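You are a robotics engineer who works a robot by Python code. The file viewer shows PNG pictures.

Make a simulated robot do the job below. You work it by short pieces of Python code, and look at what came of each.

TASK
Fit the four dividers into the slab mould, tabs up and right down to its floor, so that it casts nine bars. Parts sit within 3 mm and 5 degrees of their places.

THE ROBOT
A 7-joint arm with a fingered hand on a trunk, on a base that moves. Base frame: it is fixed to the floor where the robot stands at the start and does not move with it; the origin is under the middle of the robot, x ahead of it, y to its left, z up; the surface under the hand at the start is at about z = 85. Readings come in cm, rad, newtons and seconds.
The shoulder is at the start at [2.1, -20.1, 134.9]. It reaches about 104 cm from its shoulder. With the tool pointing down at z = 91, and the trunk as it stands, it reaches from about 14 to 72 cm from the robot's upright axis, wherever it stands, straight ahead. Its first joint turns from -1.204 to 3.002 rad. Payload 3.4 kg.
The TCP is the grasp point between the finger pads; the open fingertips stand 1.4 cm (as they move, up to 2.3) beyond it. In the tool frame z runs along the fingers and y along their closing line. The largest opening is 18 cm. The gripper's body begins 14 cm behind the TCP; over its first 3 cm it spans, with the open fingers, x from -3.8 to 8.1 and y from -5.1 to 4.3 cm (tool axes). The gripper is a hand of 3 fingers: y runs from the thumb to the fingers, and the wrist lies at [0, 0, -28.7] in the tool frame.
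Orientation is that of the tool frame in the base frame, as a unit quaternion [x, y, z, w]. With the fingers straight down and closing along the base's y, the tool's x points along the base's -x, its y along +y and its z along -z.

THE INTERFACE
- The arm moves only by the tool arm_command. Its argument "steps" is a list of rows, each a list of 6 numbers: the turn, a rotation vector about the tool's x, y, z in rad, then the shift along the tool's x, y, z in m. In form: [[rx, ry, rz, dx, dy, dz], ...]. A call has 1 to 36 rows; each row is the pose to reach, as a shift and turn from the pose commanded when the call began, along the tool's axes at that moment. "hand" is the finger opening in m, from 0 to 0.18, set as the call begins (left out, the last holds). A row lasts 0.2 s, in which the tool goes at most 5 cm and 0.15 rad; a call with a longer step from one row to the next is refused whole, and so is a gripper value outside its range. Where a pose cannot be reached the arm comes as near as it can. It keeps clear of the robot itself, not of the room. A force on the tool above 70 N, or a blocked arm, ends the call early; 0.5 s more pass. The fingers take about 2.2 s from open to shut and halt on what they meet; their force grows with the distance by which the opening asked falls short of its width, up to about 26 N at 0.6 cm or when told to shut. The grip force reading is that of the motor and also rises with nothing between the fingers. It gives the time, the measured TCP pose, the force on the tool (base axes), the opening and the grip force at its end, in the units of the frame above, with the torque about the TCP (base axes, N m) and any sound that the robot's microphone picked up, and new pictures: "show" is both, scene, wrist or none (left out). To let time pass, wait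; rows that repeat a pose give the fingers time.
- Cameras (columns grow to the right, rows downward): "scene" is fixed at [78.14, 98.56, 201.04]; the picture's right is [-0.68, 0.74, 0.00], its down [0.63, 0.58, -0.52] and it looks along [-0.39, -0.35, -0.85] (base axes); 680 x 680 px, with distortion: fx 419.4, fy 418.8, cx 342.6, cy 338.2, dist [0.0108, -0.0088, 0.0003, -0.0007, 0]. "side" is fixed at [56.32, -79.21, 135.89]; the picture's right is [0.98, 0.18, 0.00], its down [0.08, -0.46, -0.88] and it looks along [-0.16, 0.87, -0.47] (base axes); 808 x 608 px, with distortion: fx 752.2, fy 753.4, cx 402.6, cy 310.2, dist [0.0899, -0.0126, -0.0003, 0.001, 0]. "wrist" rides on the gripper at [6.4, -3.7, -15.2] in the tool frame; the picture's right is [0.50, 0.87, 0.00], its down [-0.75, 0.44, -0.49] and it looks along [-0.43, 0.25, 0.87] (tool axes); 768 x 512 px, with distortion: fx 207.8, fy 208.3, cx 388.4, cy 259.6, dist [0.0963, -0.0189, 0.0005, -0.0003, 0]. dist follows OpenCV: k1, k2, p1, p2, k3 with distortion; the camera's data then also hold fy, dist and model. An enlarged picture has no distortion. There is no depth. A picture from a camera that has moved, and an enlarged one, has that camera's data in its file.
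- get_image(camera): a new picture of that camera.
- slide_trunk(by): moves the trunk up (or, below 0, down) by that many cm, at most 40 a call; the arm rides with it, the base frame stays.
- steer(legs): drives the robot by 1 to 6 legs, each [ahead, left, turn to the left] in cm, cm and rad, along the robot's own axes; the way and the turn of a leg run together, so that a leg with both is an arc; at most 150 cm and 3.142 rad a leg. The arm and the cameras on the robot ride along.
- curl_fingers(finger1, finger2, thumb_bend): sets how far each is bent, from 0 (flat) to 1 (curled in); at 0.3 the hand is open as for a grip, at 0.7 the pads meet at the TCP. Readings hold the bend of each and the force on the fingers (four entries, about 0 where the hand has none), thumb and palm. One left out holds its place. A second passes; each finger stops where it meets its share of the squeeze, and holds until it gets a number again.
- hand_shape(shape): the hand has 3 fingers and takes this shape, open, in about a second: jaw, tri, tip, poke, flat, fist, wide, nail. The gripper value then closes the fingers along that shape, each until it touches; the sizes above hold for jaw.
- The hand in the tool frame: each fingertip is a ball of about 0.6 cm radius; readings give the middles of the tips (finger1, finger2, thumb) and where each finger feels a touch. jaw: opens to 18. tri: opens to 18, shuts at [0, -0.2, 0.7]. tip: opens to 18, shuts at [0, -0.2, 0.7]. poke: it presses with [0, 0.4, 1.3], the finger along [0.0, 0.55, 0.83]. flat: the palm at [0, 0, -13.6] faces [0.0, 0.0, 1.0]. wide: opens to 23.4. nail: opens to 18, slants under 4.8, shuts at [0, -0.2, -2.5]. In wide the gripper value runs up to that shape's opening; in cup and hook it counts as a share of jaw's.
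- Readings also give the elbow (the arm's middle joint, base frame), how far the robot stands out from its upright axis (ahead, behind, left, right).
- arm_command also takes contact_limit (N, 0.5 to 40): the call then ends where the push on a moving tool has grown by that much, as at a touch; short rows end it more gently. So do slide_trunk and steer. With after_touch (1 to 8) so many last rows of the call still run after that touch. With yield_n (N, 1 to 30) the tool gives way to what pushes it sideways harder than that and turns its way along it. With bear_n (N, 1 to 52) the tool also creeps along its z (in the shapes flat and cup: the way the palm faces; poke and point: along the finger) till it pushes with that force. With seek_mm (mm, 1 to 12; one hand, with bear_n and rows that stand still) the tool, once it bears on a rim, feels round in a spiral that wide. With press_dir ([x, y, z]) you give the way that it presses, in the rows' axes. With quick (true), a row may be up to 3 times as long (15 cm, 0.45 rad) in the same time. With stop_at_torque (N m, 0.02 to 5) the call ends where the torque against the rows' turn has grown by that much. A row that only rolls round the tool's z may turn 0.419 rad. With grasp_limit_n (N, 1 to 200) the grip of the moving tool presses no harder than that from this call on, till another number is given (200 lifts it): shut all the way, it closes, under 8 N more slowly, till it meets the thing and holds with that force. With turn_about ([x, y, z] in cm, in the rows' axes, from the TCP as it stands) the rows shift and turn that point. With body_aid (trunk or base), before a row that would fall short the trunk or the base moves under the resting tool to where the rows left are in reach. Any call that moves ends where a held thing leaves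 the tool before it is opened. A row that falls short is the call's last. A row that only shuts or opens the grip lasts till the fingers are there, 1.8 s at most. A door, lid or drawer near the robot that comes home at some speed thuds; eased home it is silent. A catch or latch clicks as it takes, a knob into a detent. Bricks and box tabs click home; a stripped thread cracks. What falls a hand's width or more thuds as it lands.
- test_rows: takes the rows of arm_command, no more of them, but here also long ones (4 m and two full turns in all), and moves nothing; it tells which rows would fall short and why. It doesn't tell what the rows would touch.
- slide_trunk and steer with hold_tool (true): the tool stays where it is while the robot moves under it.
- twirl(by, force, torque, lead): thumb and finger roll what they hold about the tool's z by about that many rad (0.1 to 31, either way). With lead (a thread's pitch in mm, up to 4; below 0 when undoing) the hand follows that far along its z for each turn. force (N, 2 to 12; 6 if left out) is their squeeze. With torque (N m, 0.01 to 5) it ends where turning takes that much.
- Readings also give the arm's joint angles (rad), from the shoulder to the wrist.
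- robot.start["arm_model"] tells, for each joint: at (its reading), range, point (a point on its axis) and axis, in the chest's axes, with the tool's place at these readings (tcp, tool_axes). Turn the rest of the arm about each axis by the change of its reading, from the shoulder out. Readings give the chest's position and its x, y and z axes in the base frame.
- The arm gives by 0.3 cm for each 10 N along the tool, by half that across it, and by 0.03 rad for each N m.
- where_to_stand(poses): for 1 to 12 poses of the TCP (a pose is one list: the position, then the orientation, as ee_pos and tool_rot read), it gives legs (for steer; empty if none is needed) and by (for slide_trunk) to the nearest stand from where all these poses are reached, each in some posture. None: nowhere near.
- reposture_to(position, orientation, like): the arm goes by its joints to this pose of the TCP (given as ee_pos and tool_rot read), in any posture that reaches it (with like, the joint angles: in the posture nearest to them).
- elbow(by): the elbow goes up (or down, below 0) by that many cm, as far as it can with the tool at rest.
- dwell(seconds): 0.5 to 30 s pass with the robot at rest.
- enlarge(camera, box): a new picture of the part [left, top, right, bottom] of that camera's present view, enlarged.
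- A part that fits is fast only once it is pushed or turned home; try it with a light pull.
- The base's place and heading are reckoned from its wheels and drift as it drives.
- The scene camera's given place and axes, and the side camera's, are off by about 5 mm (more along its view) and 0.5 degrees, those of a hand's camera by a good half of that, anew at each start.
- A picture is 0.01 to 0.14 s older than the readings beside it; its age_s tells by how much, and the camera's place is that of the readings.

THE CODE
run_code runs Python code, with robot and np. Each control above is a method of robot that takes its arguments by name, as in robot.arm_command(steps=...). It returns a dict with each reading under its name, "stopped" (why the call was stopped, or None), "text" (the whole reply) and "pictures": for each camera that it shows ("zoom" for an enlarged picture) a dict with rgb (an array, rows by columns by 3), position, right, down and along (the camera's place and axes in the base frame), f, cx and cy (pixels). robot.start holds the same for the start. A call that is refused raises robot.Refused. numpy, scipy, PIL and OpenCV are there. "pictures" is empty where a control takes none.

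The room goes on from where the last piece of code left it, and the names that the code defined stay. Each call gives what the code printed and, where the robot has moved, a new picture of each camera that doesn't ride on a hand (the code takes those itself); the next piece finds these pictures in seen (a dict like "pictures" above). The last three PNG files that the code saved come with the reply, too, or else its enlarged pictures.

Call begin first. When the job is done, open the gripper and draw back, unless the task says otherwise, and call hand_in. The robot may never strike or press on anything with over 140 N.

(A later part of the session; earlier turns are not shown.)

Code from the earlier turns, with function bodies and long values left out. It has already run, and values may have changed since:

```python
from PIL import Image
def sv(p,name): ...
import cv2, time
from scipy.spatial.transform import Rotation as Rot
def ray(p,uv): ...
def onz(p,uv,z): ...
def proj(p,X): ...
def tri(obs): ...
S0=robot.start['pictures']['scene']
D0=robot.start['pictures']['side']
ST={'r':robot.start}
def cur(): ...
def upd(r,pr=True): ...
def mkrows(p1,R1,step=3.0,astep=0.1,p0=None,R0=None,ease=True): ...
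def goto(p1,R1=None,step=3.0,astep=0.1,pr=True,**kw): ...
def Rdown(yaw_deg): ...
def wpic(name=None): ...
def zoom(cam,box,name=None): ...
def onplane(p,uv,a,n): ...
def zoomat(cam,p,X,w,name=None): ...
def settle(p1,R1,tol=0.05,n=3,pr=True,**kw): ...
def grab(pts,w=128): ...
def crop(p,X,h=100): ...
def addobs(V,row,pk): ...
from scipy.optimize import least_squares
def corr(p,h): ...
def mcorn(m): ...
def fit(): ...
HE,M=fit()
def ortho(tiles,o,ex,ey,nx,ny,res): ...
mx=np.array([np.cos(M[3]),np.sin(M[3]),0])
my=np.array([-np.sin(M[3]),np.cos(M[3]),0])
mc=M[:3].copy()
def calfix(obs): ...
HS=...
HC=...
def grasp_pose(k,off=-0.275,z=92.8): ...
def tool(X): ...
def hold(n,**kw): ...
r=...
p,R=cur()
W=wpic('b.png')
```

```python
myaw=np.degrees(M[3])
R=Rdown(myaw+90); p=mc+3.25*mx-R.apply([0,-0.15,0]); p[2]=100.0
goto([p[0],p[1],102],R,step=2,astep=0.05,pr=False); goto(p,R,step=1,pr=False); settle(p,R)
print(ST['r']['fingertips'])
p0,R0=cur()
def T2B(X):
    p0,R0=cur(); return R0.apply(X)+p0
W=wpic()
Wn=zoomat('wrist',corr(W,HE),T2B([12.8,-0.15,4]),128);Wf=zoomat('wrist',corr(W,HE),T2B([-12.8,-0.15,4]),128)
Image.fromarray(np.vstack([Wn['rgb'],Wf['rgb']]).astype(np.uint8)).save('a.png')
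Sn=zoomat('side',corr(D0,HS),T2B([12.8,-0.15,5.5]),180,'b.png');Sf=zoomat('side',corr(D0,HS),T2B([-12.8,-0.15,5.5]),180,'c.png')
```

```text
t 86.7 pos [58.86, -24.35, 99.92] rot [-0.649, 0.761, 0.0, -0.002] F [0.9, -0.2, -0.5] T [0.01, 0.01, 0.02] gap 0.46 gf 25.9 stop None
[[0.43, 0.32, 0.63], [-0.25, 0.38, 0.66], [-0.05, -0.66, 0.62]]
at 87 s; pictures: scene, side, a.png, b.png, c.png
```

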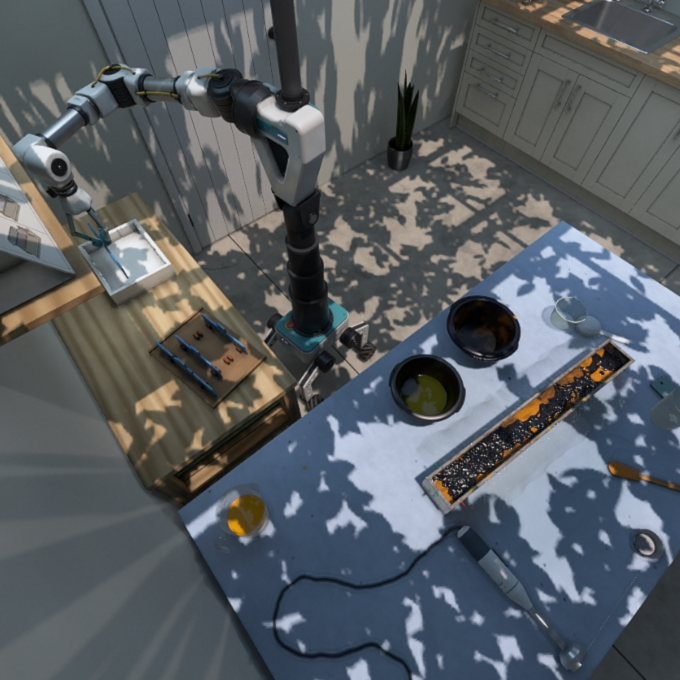

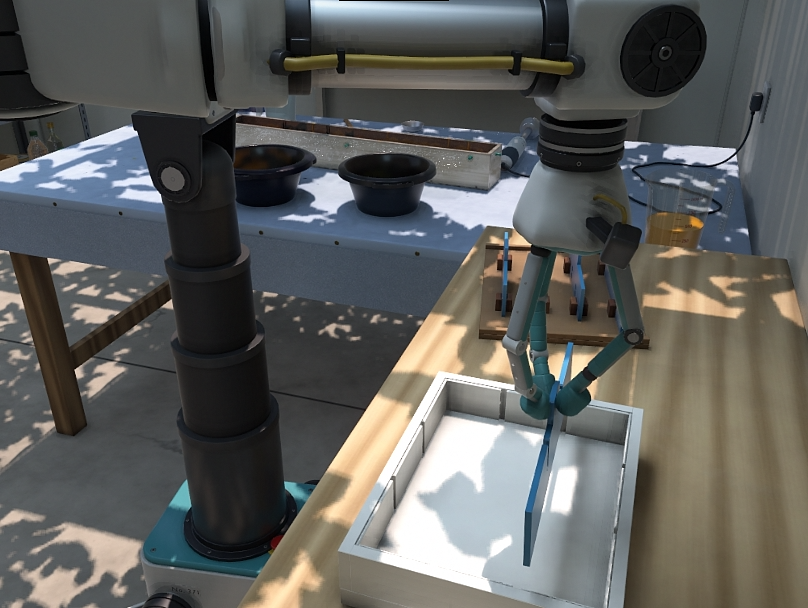

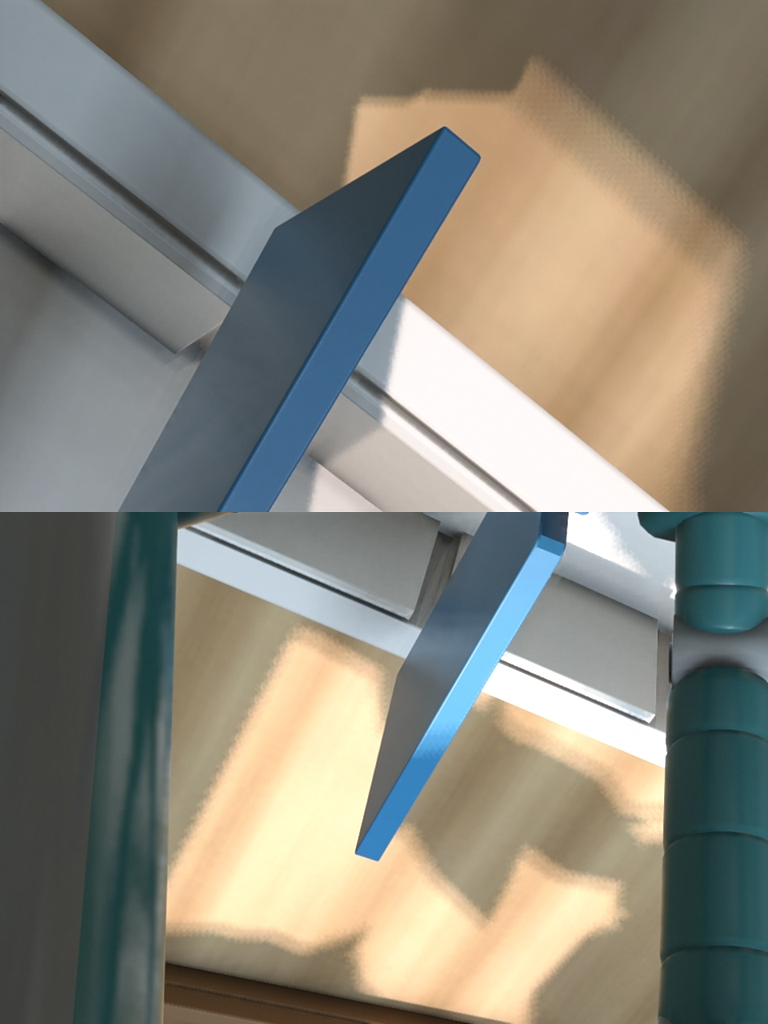

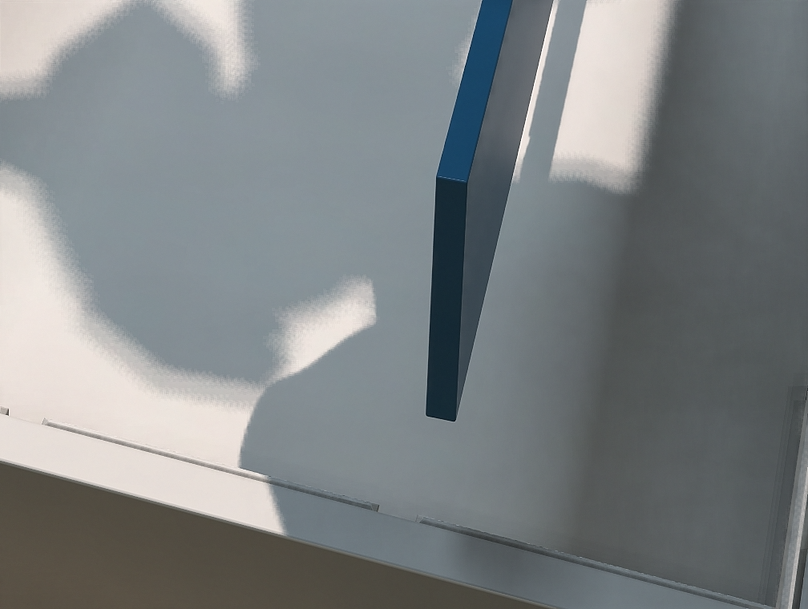

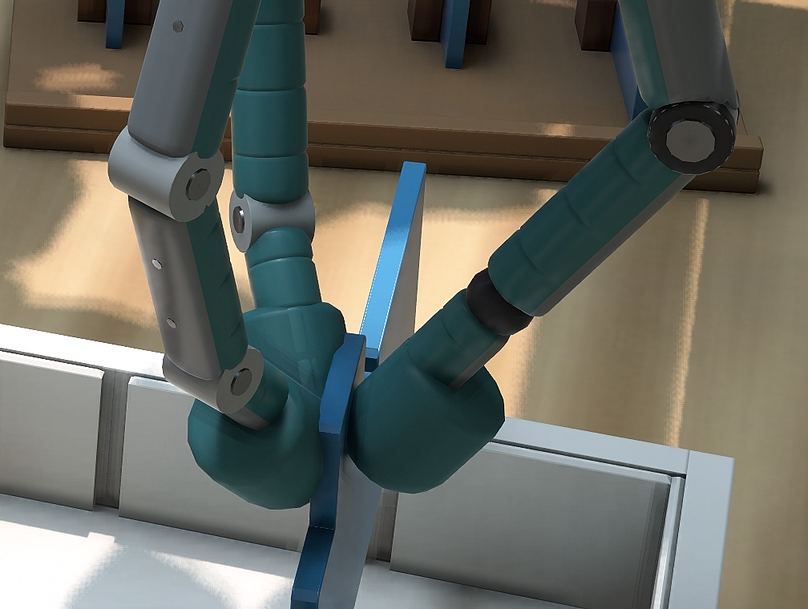

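```python
def fitheld(obs,L0,free=False):
    p0,R0=cur()
    def pts(x,s):
        L,t,H=x[6:9]
        return R0.apply(Rot.from_rotvec(x[:3]).apply([s[0]*L/2,s[1]*t/2,s[2]*H])+x[3:6])+p0
    def res(x):
        o=[(proj(p,pts(x,s))[0]-np.array(uv))/w for p,s,uv,w in obs]
        return np.r_[np.concatenate(o),(x[6:9]-[L0,0.45,5.0])/([0.15,0.03,0.08] if free else [0.04,0.015,0.03])]
    s=least_squares(res,[0,0,0,0,-0.15,1.6,L0,0.45,5.0])
    print('rot deg',np.degrees(s.x[:3]),'pos',s.x[3:6],'dims',s.x[6:]); print('res',np.round(s.fun,1))
    sd=np.sqrt(np.diag(np.linalg.inv(s.jac.T@s.jac)));print('sd',np.degrees(sd[:3]),sd[3:6])
    return Rot.from_rotvec(s.x[:3]),s.x[3:6]
def tomould(X): 
    X=np.array(X).reshape(-1,3)-mc; return np.c_[X@mx,X@my,X[:,2]]
wn,wf,sn,sf=corr(Wn,HE),corr(Wf,HE),corr(Sn,HS),corr(Sf,HS)
ow=[(wn,(1,-1,0),(444,126),1.5),(wn,(1,1,0),(481,157),1.5),(wn,(1,-1,1),(275,230),1.5),(wf,(-1,-1,0),(355,342),1.5),(wf,(-1,1,0),(378,349),1.5),(wf,(-1,-1,1),(397,165),2.5)]
os_=[(sn,(1,1,0),(437,178),3),(sn,(1,-1,0),(467,181),3),(sn,(1,1,1),(426,416),3),(sn,(1,-1,1),(456,421),3),(sf,(-1,1,0),(403,162),3),(sf,(-1,-1,0),(426,163),3)]
fitheld(ow,25.65)
Rh,ph=fitheld(ow+os_,25.65,True)
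def heldpts(L):
    return tomould(T2B(Rh.apply([[L/2,0,0],[L/2,0,5],[-L/2,0,0],[-L/2,0,5]])+ph))
print(heldpts(25.65))
print('side near groove',tomould(onz(sn,[(379,511),(417,521)],mc[2])))
print('side far groove (left one)',tomould(onz(sf,[(103,371),(130,376)],mc[2])))
print('wrist far groove',tomould(onz(wf,[(408,107),(653,210)],mc[2]-0.05)))
print('wrist near wall',tomould(onz(wn,[(0,92),(240,280),(357,372),(530,508),(42,0),(665,510)],mc[2])))
print('wrist far wall',tomould(onz(wf,[(193,14),(410,110),(501,151),(650,213),(180,52),(664,254)],mc[2])))
```

```text
rot deg [ 2.396  0.626 -1.381] pos [ 0.13  -0.273  1.543] dims [25.654  0.457  4.985]
res [ 0.4  0.2 -0.4 -0.3 -0.1  0.1 -0.   0.1 -0.1  0.4  0.3 -1.   0.1  0.5
 -0.5]
sd [0.27  0.299 0.084] [0.042 0.015 0.05 ]
rot deg [ 2.686  0.524 -1.38 ] pos [ 0.106 -0.253  1.663] dims [25.807  0.458  5.   ]
res [-0.1 -0.1 -1.1 -0.7 -1.3 -0.7  0.1 -0.1 -0.   0.1 -0.1 -1.  -1.9 -0.9
 -2.2 -0.1 -1.5 -1.1 -2.3 -0.9  0.2 -0.7 -0.5 -0.3  1.   0.3 -0. ]
sd [0.233 0.169 0.058] [0.043 0.013 0.034]
[[  3.575 -12.909   7.463]
 [  3.797 -12.968   2.469]
 [  3.011  12.732   7.138]
 [  3.233  12.674   2.143]]
side near groove [[  3.028 -13.04    0.   ]
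 [  3.675 -13.04    0.   ]]
side far groove (left one) [[-3.655 12.919  0.   ]
 [-2.999 12.922 -0.   ]]
wrist far groove [[ 3.534 12.979 -0.05 ]
 [-3.109 12.934 -0.05 ]]
wrist near wall [[  7.869 -13.076   0.   ]
 [  3.721 -13.084   0.   ]
 [  1.526 -13.086   0.   ]
 [ -1.953 -13.088   0.   ]
 [  7.89  -14.126   0.   ]
 [ -3.796 -14.105   0.   ]]
wrist far wall [[ 8.859 12.907  0.   ]
 [ 3.464 12.998  0.   ]
 [ 1.038 13.06   0.   ]
 [-3.07  13.018  0.   ]
 [ 8.773 14.068  0.   ]
 [-4.049 14.052  0.   ]]
at 87 s; pictures: none, as the robot has not moved
```

```python
Rh=Rot.from_rotvec(np.radians([2.55,0.55,-1.38]));ph=np.array([0.11,-0.26,1.6])
def toolfor(u,v,h,dyaw=0,base=90):
    # divider's bottom middle at mould coords (u,v), h above the rim
    Rd=Rdown(myaw+base+dyaw); c=mc+u*mx+v*my+np.array([0,0,h+5.0])
    Rt=Rd*Rh.inv(); return c-Rt.apply(ph),Rt
p,R=toolfor(3.27,-0.04,1.5); goto(p,R,step=0.5,astep=0.02); settle(p,R)
p,R=toolfor(3.27,-0.04,0.4); goto(p,R,step=0.3,contact_limit=2); settle(p,R,tol=0.04)
print(heldpts(25.65))
def look4(L,names=('a.png','b.png','c.png')):
    W=wpic()
    Wn=zoomat('wrist',corr(W,HE),T2B([L/2,-0.15,4.5]),128);Wf=zoomat('wrist',corr(W,HE),T2B([-L/2,-0.15,4.5]),128)
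    Image.fromarray(np.vstack([Wn['rgb'],Wf['rgb']]).astype(np.uint8)).save(names[0])
    Sn=zoomat('side',corr(D0,HS),T2B([L/2,-0.15,5]),135,names[1]);Sf=zoomat('side',corr(D0,HS),T2B([-L/2,-0.15,5]),135,names[2])
    return corr(Wn,HE),corr(Wf,HE),corr(Sn,HS),corr(Sf,HS)
wn,wf,sn,sf=look4(25.65)
```

```text
t 87.9 pos [58.98, -24.48, 99.11] rot [-0.641, 0.767, 0.02, -0.01] F [0.7, -0.1, -0.4] T [0.0, -0.01, -0.02] gap 0.46 gf 26.1 stop None
t 91.4 pos [58.97, -24.27, 99.27] rot [-0.641, 0.767, 0.02, -0.012] F [0.7, -0.5, -0.4] T [-0.04, 0.02, -0.01] gap 0.46 gf 26.5 stop None
t 92.8 pos [59.1, -24.34, 97.82] rot [-0.641, 0.767, 0.021, -0.009] F [-0.1, 0.2, -1.2] T [-0.01, -0.02, 0.0] gap 0.46 gf 25.9 stop None
t 96.3 pos [58.86, -24.4, 97.92] rot [-0.639, 0.769, 0.019, -0.01] F [0.4, -0.5, -0.5] T [0.0, 0.04, -0.01] gap 0.46 gf 25.7 stop None
[[  3.199 -12.953   5.356]
 [  3.212 -12.954   0.356]
 [  3.287  12.697   5.35 ]
 [  3.3    12.696   0.35 ]]
at 96 s; pictures: scene, side, a.png, b.png, c.png
```

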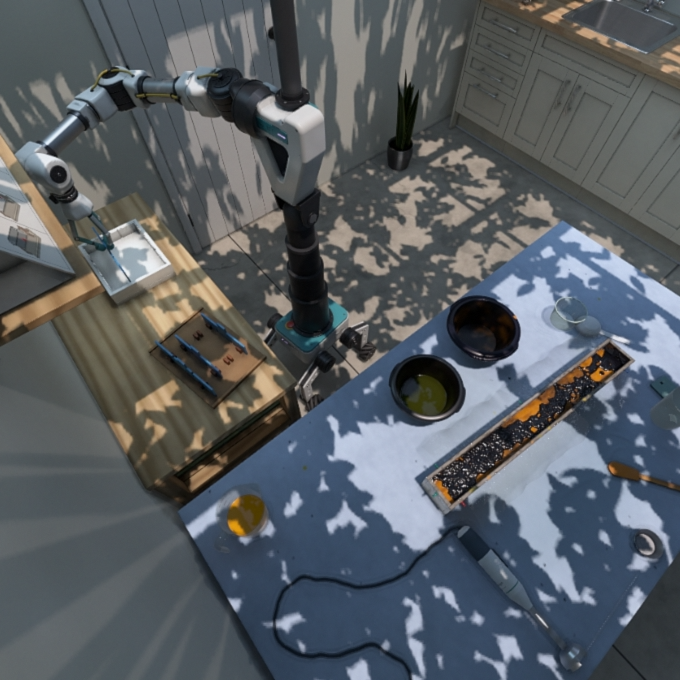

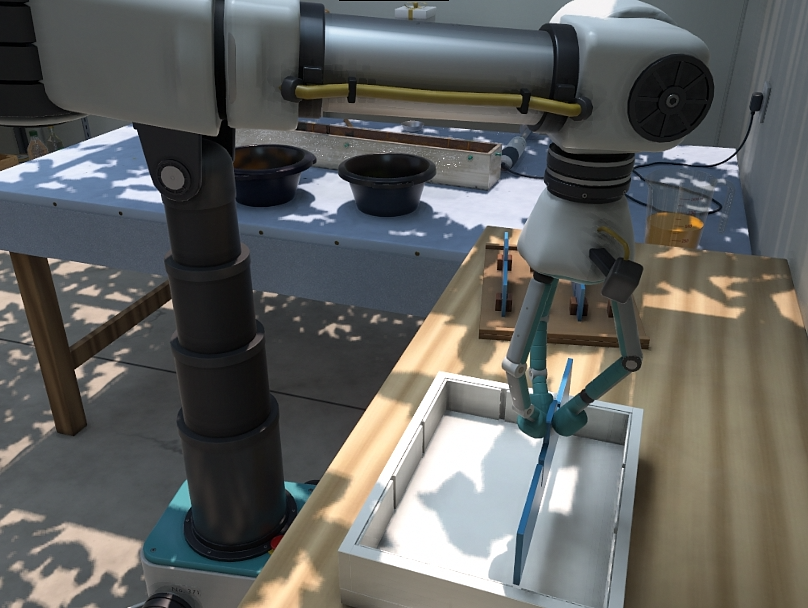

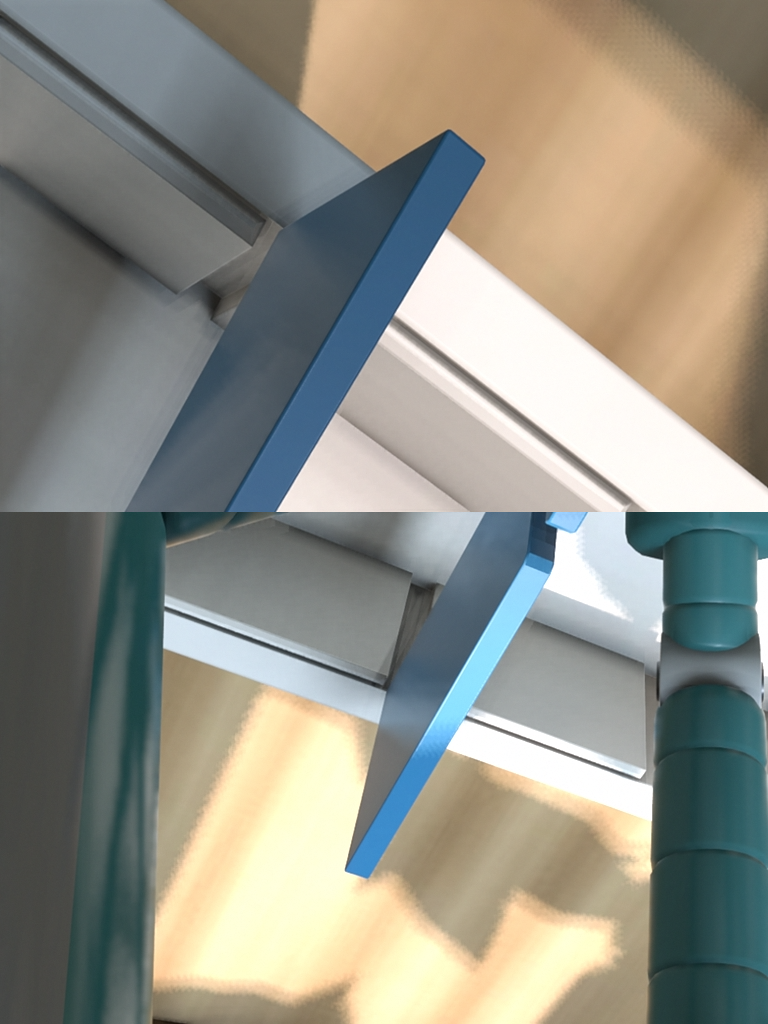

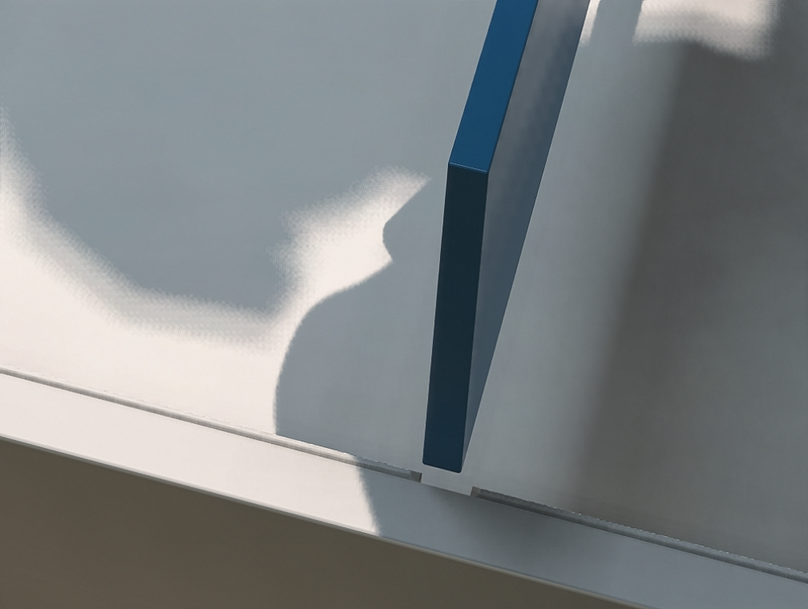

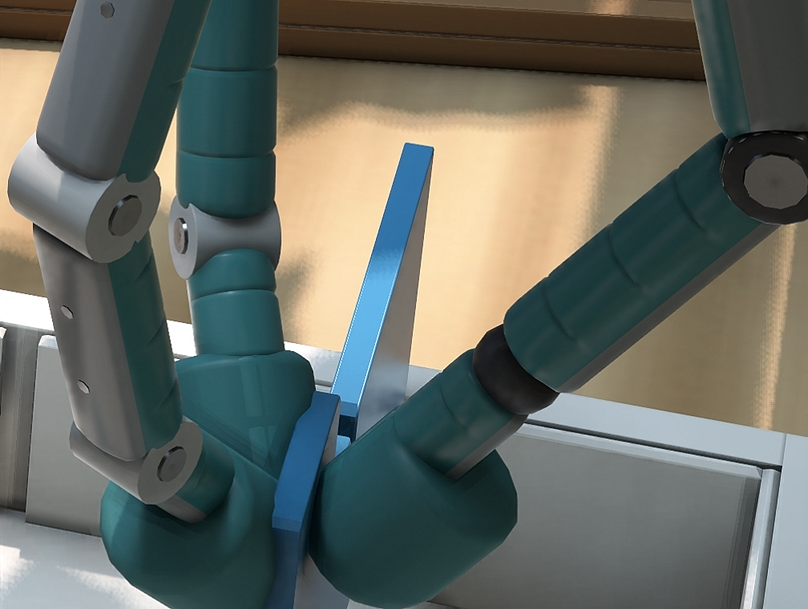

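```python
X,e=tri([(wn,(283,228)),(sn,(462,473))]);print('near bottom +u corner',tomould(X),e)
X,e=tri([(wn,(268,217)),(sn,(472,494))]);print('near groove +u corner',tomould(X),e)
X,e=tri([(wn,(449,128)),(sn,(488,171))]);print('near top +u corner',tomould(X),e)
X,e=tri([(wf,(345,359)),(sf,(434,146))]);print('far top +u corner',tomould(X),e)
print('side: div',tomould(onz(sn,[(424,466),(462,473)],mc[2]+0.36)),'groove',tomould(onz(sn,[(421,484),(472,494)],mc[2])))
print('wrist near: div',tomould(onz(wn,[(283,228)],mc[2]+0.36)),'groove',tomould(onz(wn,[(268,217),(630,505)],mc[2])))
print('wrist far: div',tomould(onz(wf,[(387,180)],mc[2]+0.36)),'groove',tomould(onz(wf,[(384,175),(643,268),(165,96)],mc[2])))
Image.fromarray(np.hstack([cv2.resize(np.asarray(wf['rgb'])[100:260,310:470].astype(np.uint8),None,fx=4,fy=4,interpolation=cv2.INTER_CUBIC),cv2.resize(np.asarray(wn['rgb'])[160:320,190:350].astype(np.uint8),None,fx=4,fy=4,interpolation=cv2.INTER_CUBIC)])).save('a.png')
```

```text
near bottom +u corner [[  3.48  -12.966   0.247]] [0.031, 0.031]
near groove +u corner [[  3.655 -13.03   -0.001]] [0.014, 0.014]
near top +u corner [[  3.459 -12.912   5.244]] [0.003, 0.003]
far top +u corner [[ 3.491 12.907  5.217]] [0.058, 0.058]
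side: div [[  3.051 -13.124   0.36 ]
 [  3.524 -13.077   0.36 ]] groove [[  3.029 -13.089   0.   ]
 [  3.669 -13.034   0.   ]]
wrist near: div [[  3.471 -12.934   0.36 ]] groove [[  3.642 -13.03    0.   ]
 [ -2.869 -12.959   0.   ]]
wrist far: div [[ 3.579 12.743  0.36 ]] groove [[ 3.626 12.962  0.   ]
 [-2.927 12.965  0.   ]
 [ 8.61  12.95   0.   ]]
at 96 s; pictures: a.png
```

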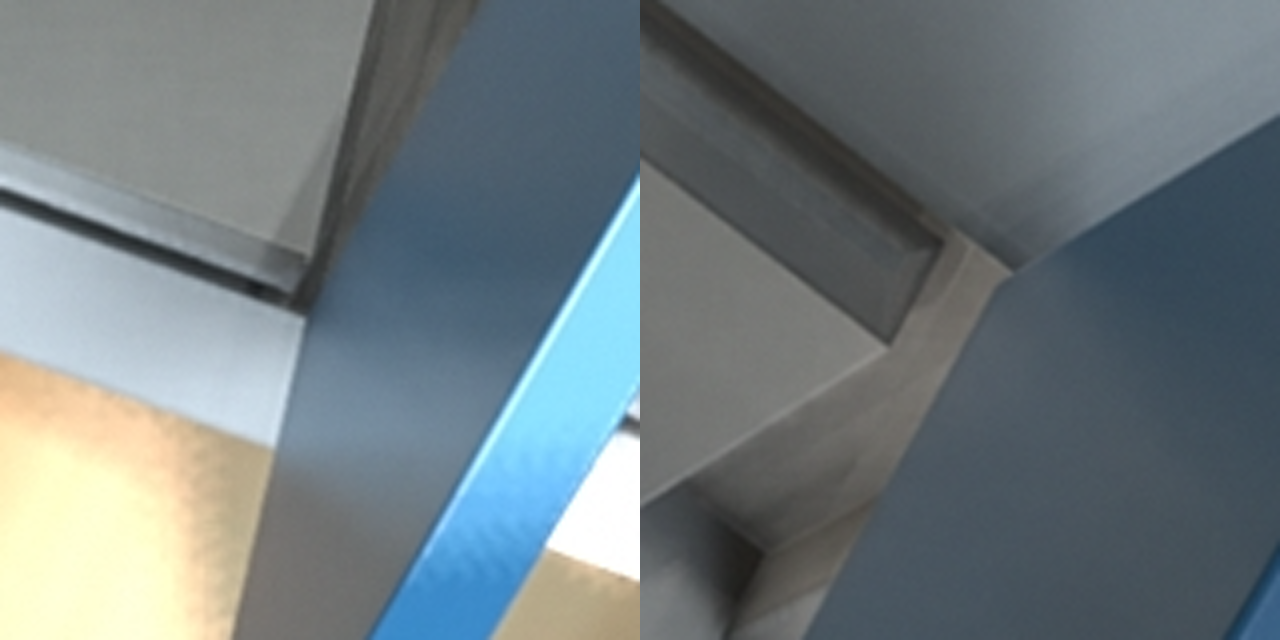

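```python
def fine(p1,R1,tol=0.04,atol=0.002,n=6,g=0.8):
    for i in range(n):
        p,R=cur(); dp=R.inv().apply(np.array(p1)-p); rv=(R.inv()*R1).as_rotvec()
        if np.linalg.norm(dp)<tol and np.linalg.norm(rv)<atol*1.5: break
        row=[float(x) for x in np.r_[rv*g,dp*g/100]]
        upd(robot.arm_command(steps=[row]*3,contact_limit=3),False)
        if ST['r']['stopped']: break
        upd(robot.dwell(seconds=0.5),False)
    upd(ST['r']); return i
p,R=toolfor(3.295,-0.06,0.3); print(fine(p,R)); print(heldpts(25.65))
```

```text
t 104.6 pos [58.97, -24.48, 97.86] rot [-0.641, 0.767, 0.019, -0.008] F [-0.9, 0.5, -0.2] T [0.02, 0.0, -0.01] gap 0.46 gf 26.1 stop None
5
[[  3.396 -13.008   5.256]
 [  3.422 -12.994   0.256]
 [  3.341  12.641   5.331]
 [  3.368  12.656   0.331]]
at 105 s; pictures: scene, side
```

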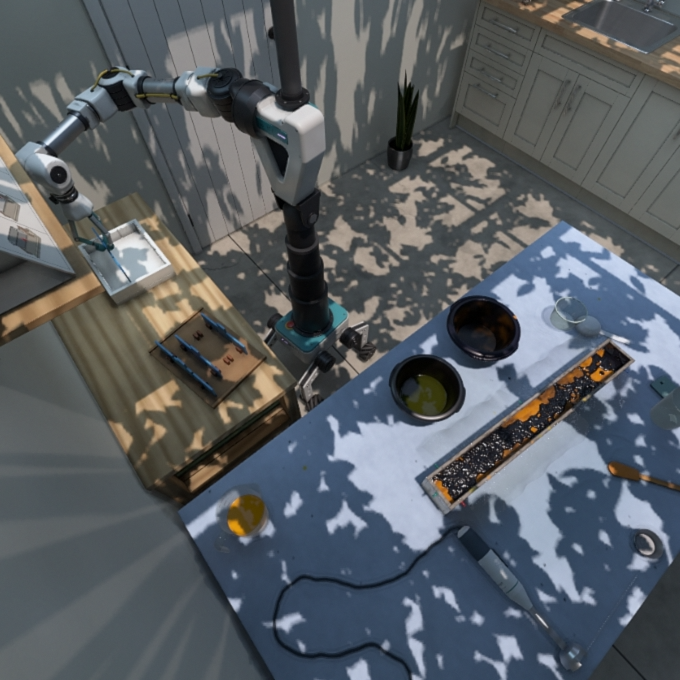

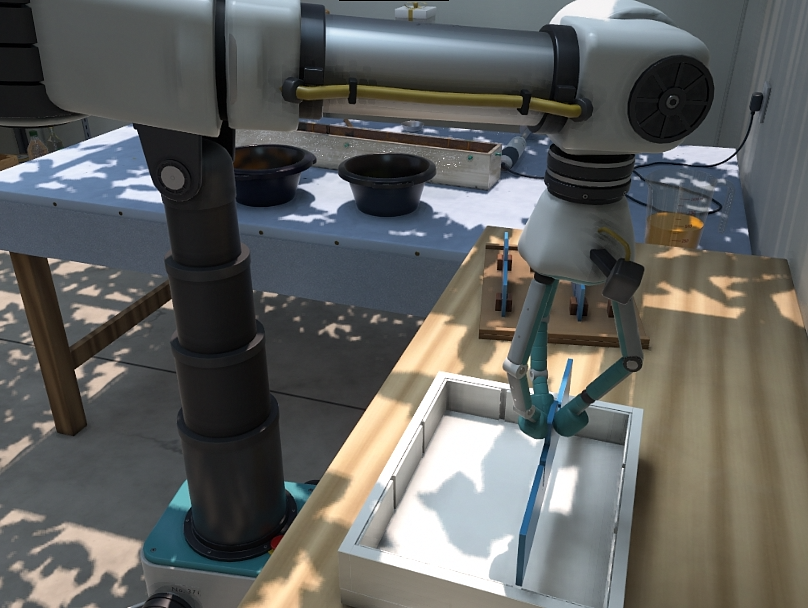

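```python
def st(L=25.65):
    h=heldpts(L); return 'near %s far %s'%(h[1],h[3])
def mstep(du=0,dv=0,dz=0,dyaw=0,n=1,pad=2,**kw):
    p,R=cur(); dp=R.inv().apply(du*mx+dv*my+np.array([0,0,dz]))/100; rv=R.inv().apply([0,0,np.radians(dyaw)])
    row=np.r_[rv,dp]; rows=[[float(x) for x in row*min(1,(i+1)/n)] for i in range(n+pad)]
    return upd(robot.arm_command(steps=rows,**kw),False)
mstep(dz=0.3);print('up',st(),ST['r']['joint angles'])
for i in range(3):
    mstep();print('zero',st(),ST['r']['joint angles'])
for i in range(4):
    mstep(du=-0.03,dv=0.03);print('step',st(),ST['r']['joint angles'],ST['r']['chest position'])
upd(robot.dwell(seconds=1),False);print('dwell',st())
```

```text
up near [  3.365 -12.952   0.796] far [ 3.31  12.698  0.871] [1.25, 1.225, -1.347, 1.534, -1.656, 1.511, 0.482]
zero near [  3.365 -12.952   0.806] far [ 3.31  12.698  0.881] [1.25, 1.225, -1.347, 1.534, -1.656, 1.511, 0.482]
zero near [  3.364 -12.942   0.806] far [ 3.309 12.708  0.881] [1.25, 1.225, -1.347, 1.534, -1.656, 1.511, 0.482]
zero near [  3.364 -12.942   0.806] far [ 3.309 12.708  0.881] [1.25, 1.225, -1.347, 1.534, -1.656, 1.511, 0.482]
step near [  3.292 -12.812   0.546] far [ 3.238 12.838  0.621] [1.248, 1.225, -1.347, 1.534, -1.656, 1.511, 0.482] [9.64, 16.47, 135.03]
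step near [  3.243 -12.82    0.516] far [ 3.188 12.83   0.591] [1.248, 1.223, -1.347, 1.534, -1.656, 1.511, 0.483] [9.64, 16.48, 135.03]
step near [  3.347 -12.773   0.516] far [ 3.292 12.877  0.591] [1.248, 1.223, -1.347, 1.536, -1.658, 1.51, 0.483] [9.63, 16.47, 135.03]
step near [  3.291 -12.741   0.556] far [ 3.237 12.909  0.631] [1.248, 1.223, -1.347, 1.538, -1.656, 1.511, 0.485] [9.64, 16.47, 135.03]
dwell near [  3.185 -12.839   0.586] far [ 3.13  12.811  0.661]
at 111 s; pictures: scene, side
```

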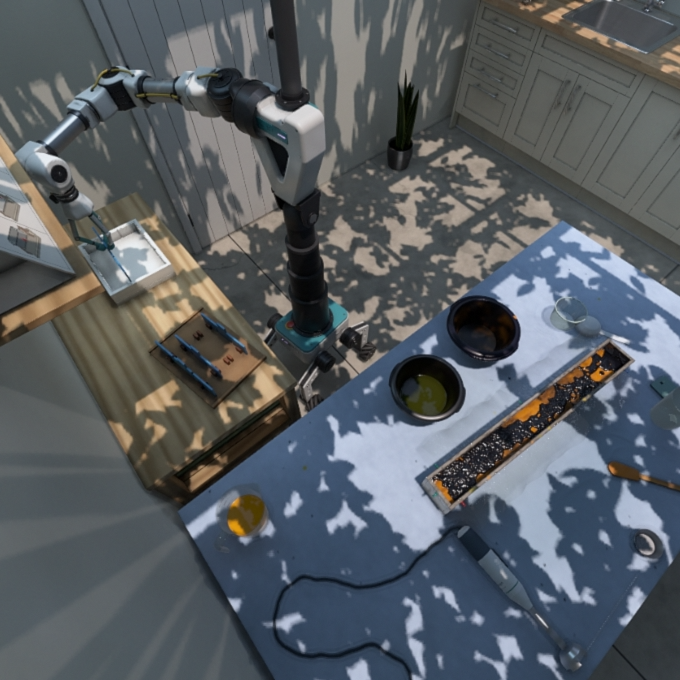

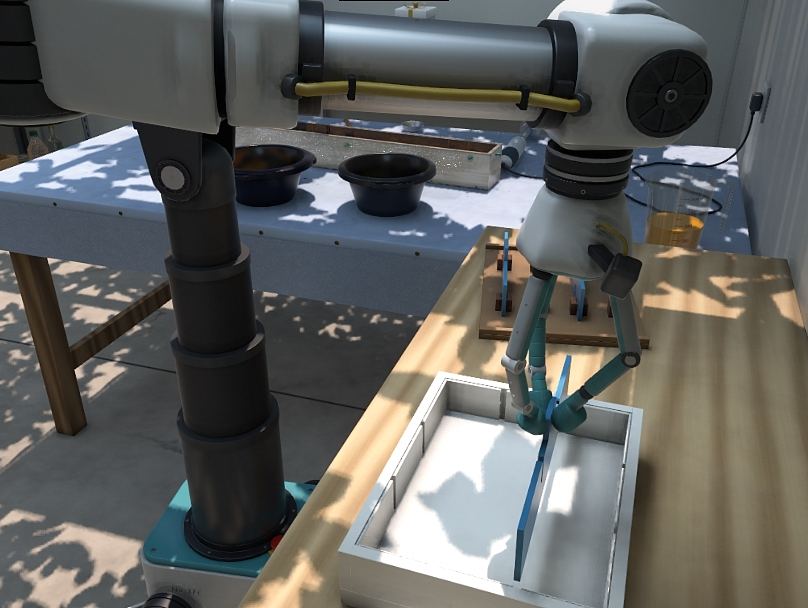

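```python
mstep(dz=-0.3);upd(robot.dwell(seconds=0.7));print(st())
wn,wf,sn,sf=look4(25.65)
def up4(p,c,h=80,f=4):
    c=np.round(c).astype(int)
    im=cv2.copyMakeBorder(np.asarray(p['rgb']).astype(np.uint8),300,300,300,300,cv2.BORDER_CONSTANT)
    return cv2.resize(im[c[1]+300-h:c[1]+300+h,c[0]+300-h:c[0]+300+h],None,fx=f,fy=f,interpolation=cv2.INTER_CUBIC)
Image.fromarray(np.hstack([up4(wf,(390,180)),up4(wn,(270,240))])).save('d.png')
```

```text
t 112.8 pos [58.77, -24.06, 97.96] rot [-0.641, 0.767, 0.019, -0.008] F [0.3, -0.1, -1.0] T [-0.05, 0.0, 0.0] gap 0.46 gf 26.1 stop None
near [  3.159 -12.61    0.356] far [ 3.104 13.04   0.431]
at 113 s; pictures: scene, side, b.png, c.png, d.png
```

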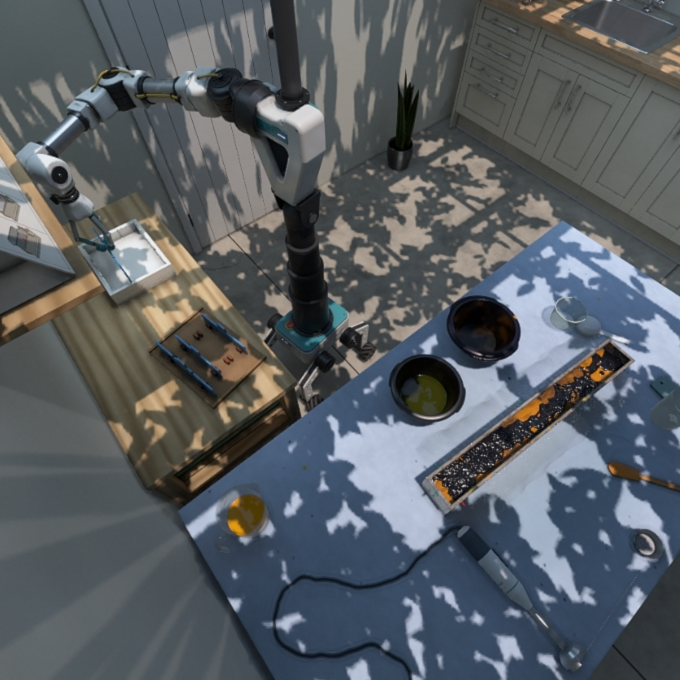

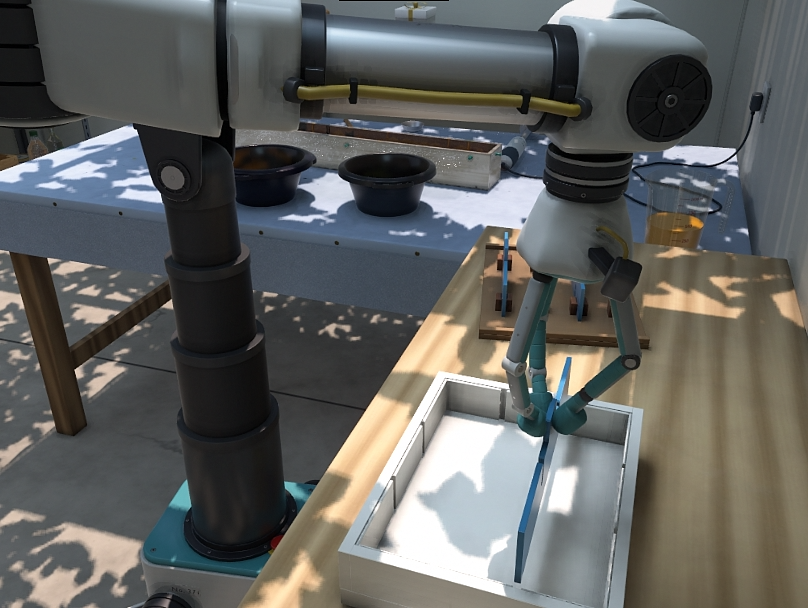

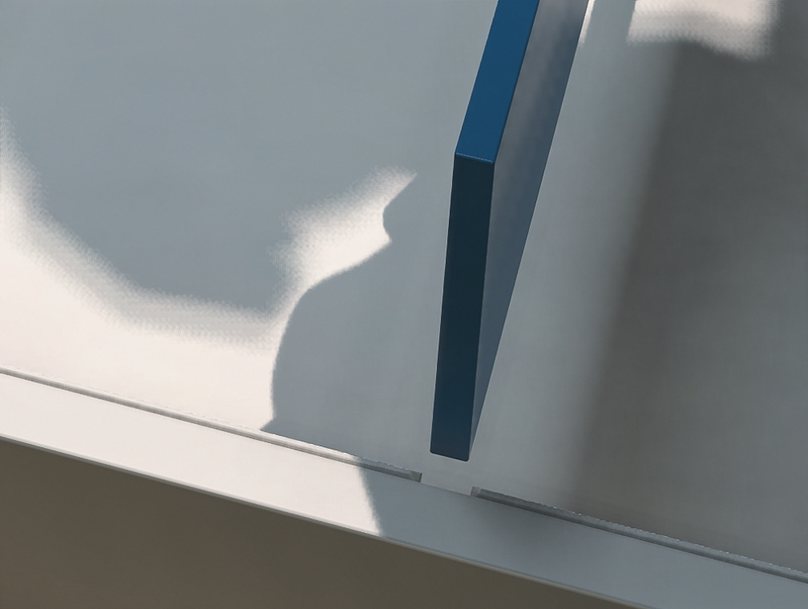

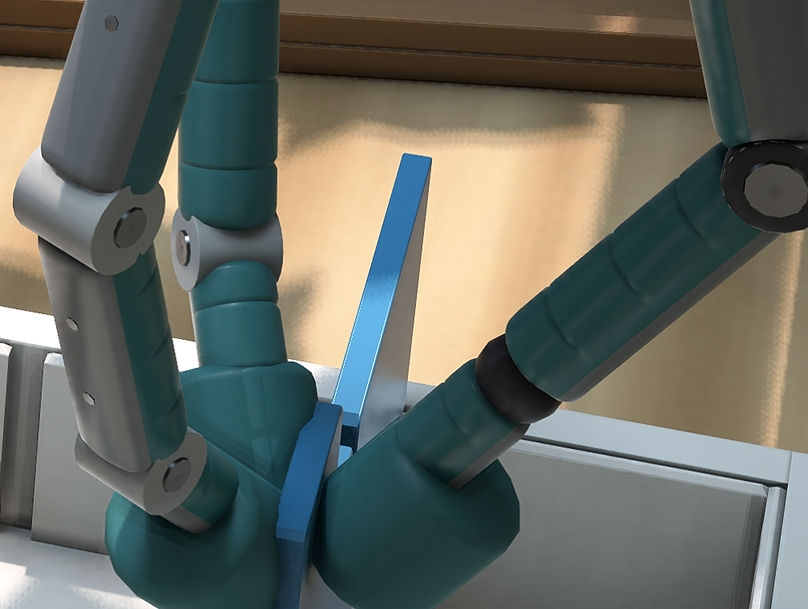

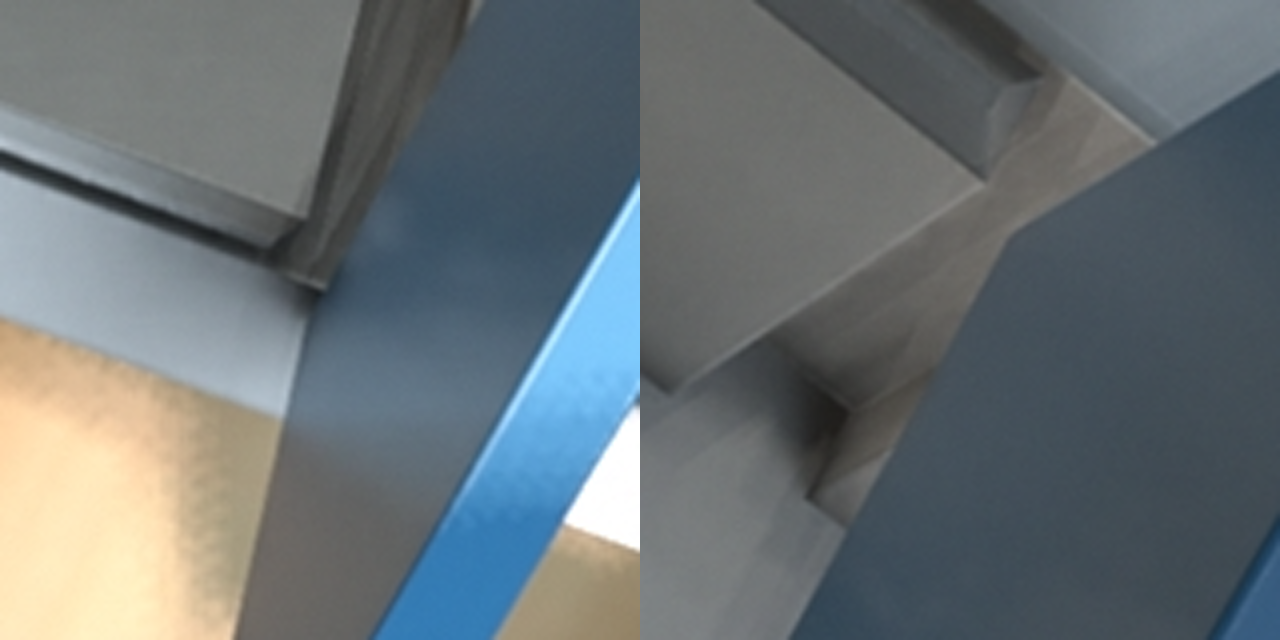

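```python
def frommould(u,v,h=0): return mc+u*mx+v*my+np.array([0,0,h])
def rel(G,obs,h=None):
    # G: groove corner (base); obs: (cam, groove px, divider px); shifts each camera so that the groove corner fits
    o=[]
    for p,g,d in obs:
        q=dict(p); v=ray(p,g)[0]; w=G-p['position']; q['position']=p['position']+(w-v*(w@v)); o.append((q,d))
    if h is None: X,e=tri(o)
    else: X,e=onz(o[0][0],o[0][1],mc[2]+h)[0],0
    return (tomould(X)-tomould(G))[0],e
dn,e=rel(frommould(3.65,-13.03),[(wn,(293.8,177),(282,219.8)),(sn,(472,494),(469,462))]);print(dn,e)
print(rel(frommould(3.6,13.0),[(wf,(310+277/4,100+268/4),(310+308/4,100+315/4))],h=dn[2]+0.05))
```

```text
[-0.126  0.43   0.072] [0.005, 0.005]
(array([-0.261,  0.135,  0.122]), 0)
at 113 s; pictures: none, as the robot has not moved
```

```python
mstep(dz=0.15)
mstep(du=0.10,dv=-0.28,dyaw=-0.3,n=2);upd(robot.dwell(seconds=0.7));print(st())
def look(L,sgn=1):
    W=wpic(); out=[]
    for s in (1,-1):
        X=T2B(Rh.apply([s*L/2,-0.225,5.0])+ph)
        z=corr(zoomat('wrist',corr(W,HE),X,128),HE); c=np.round(proj(z,X)[0]).astype(int); out.append((z,c))
    for s in (1,-1):
        X=T2B(Rh.apply([s*L/2,0,5.0])+ph)
        z=corr(zoomat('side',corr(D0,HS),X,135),HS); c=np.round(proj(z,X)[0]).astype(int); out.append((z,c))
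    ims=[up4(z,c,h=75,f=3) for z,c in out]
    Image.fromarray(np.vstack([np.hstack(ims[:2]),np.hstack(ims[2:])])).save('a.png')
    return out
def px(out,i,q):
    z,c=out[i]; return np.array([(q[0]-450*(i%2)+0.5)/3-0.5+c[0]-75,(q[1]-450*(i//2)+0.5)/3-0.5+c[1]-75])
O=look(25.7)
```

```text
t 115.1 pos [58.72, -24.54, 98.02] rot [-0.638, 0.77, 0.019, -0.008] F [0.2, -0.3, -0.5] T [0.02, -0.02, 0.01] gap 0.46 gf 25.7 stop None
near [  3.075 -13.095   0.418] far [ 3.237 12.555  0.489]
at 115 s; pictures: scene, side, a.png
```

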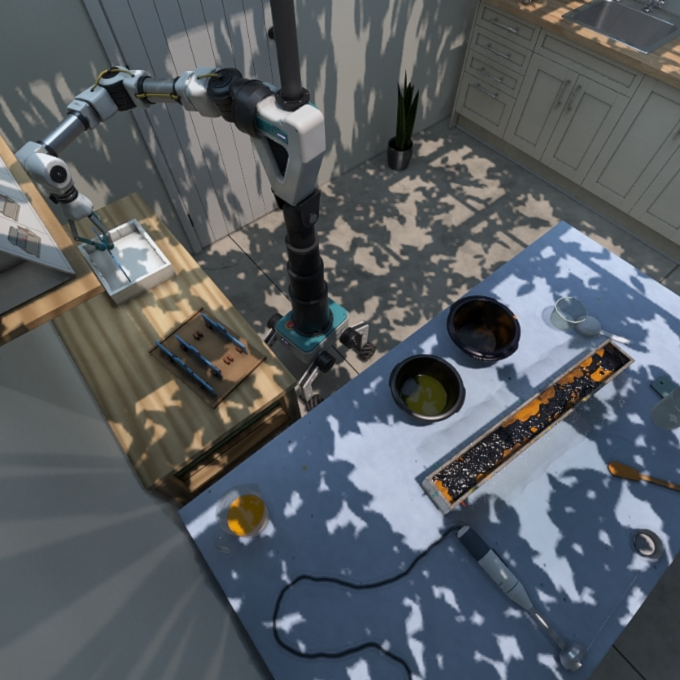

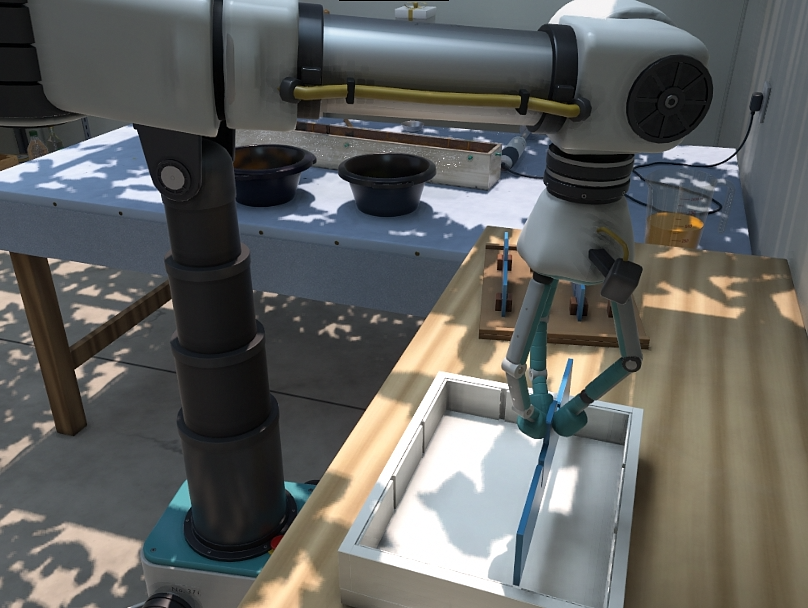

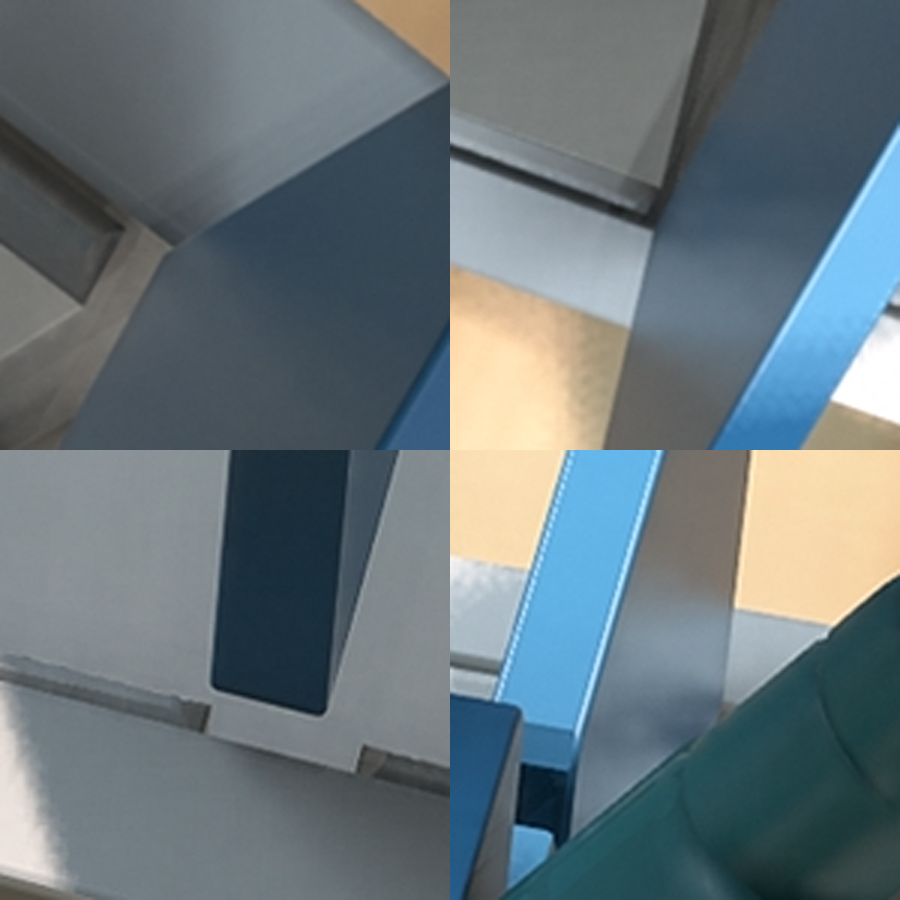

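```python
dn,e=rel(frommould(3.65,-13.03),[(O[0][0],px(O,0,(132,217)),px(O,0,(166,253))),(O[2][0],px(O,2,(356,772)),px(O,2,(326,716)))]);print(dn,e)
print(rel(frommould(3.6,13.0),[(O[1][0],px(O,1,(645,227)),px(O,1,(654,232)))],h=dn[2]+0.05))
```

```text
[-0.163  0.079  0.19 ] [0.006, 0.006]
(array([-0.035, -0.202,  0.24 ]), 0)
at 115 s; pictures: none, as the robot has not moved
```

```python
mstep(du=0.01,dv=0.05,dyaw=0.15);upd(robot.dwell(seconds=0.5))
r=mstep(dz=-1.0,n=10,pad=2,contact_limit=2);upd(r)
r=upd(robot.dwell(seconds=1));print(r['mean force'],st())
O=look(25.7)
```

```text
t 116.3 pos [58.84, -24.35, 97.92] rot [-0.638, 0.77, 0.019, -0.008] F [-0.3, -0.1, -1.0] T [-0.02, -0.03, -0.02] gap 0.46 gf 26.3 stop None
t 118.9 pos [58.79, -24.36, 96.96] rot [-0.638, 0.77, 0.019, -0.008] F [-0.4, 0.0, -0.1] T [0.02, 0.0, 0.01] gap 0.46 gf 26.1 stop None
t 119.9 pos [58.8, -24.36, 96.97] rot [-0.638, 0.77, 0.019, -0.008] F [-0.1, 0.1, -0.8] T [0.01, -0.02, -0.01] gap 0.46 gf 26.1 stop None
[-0.04, -0.07, -0.4] near [  3.126 -12.905  -0.632] far [ 3.288 12.745 -0.561]
at 120 s; pictures: scene, side, a.png
```

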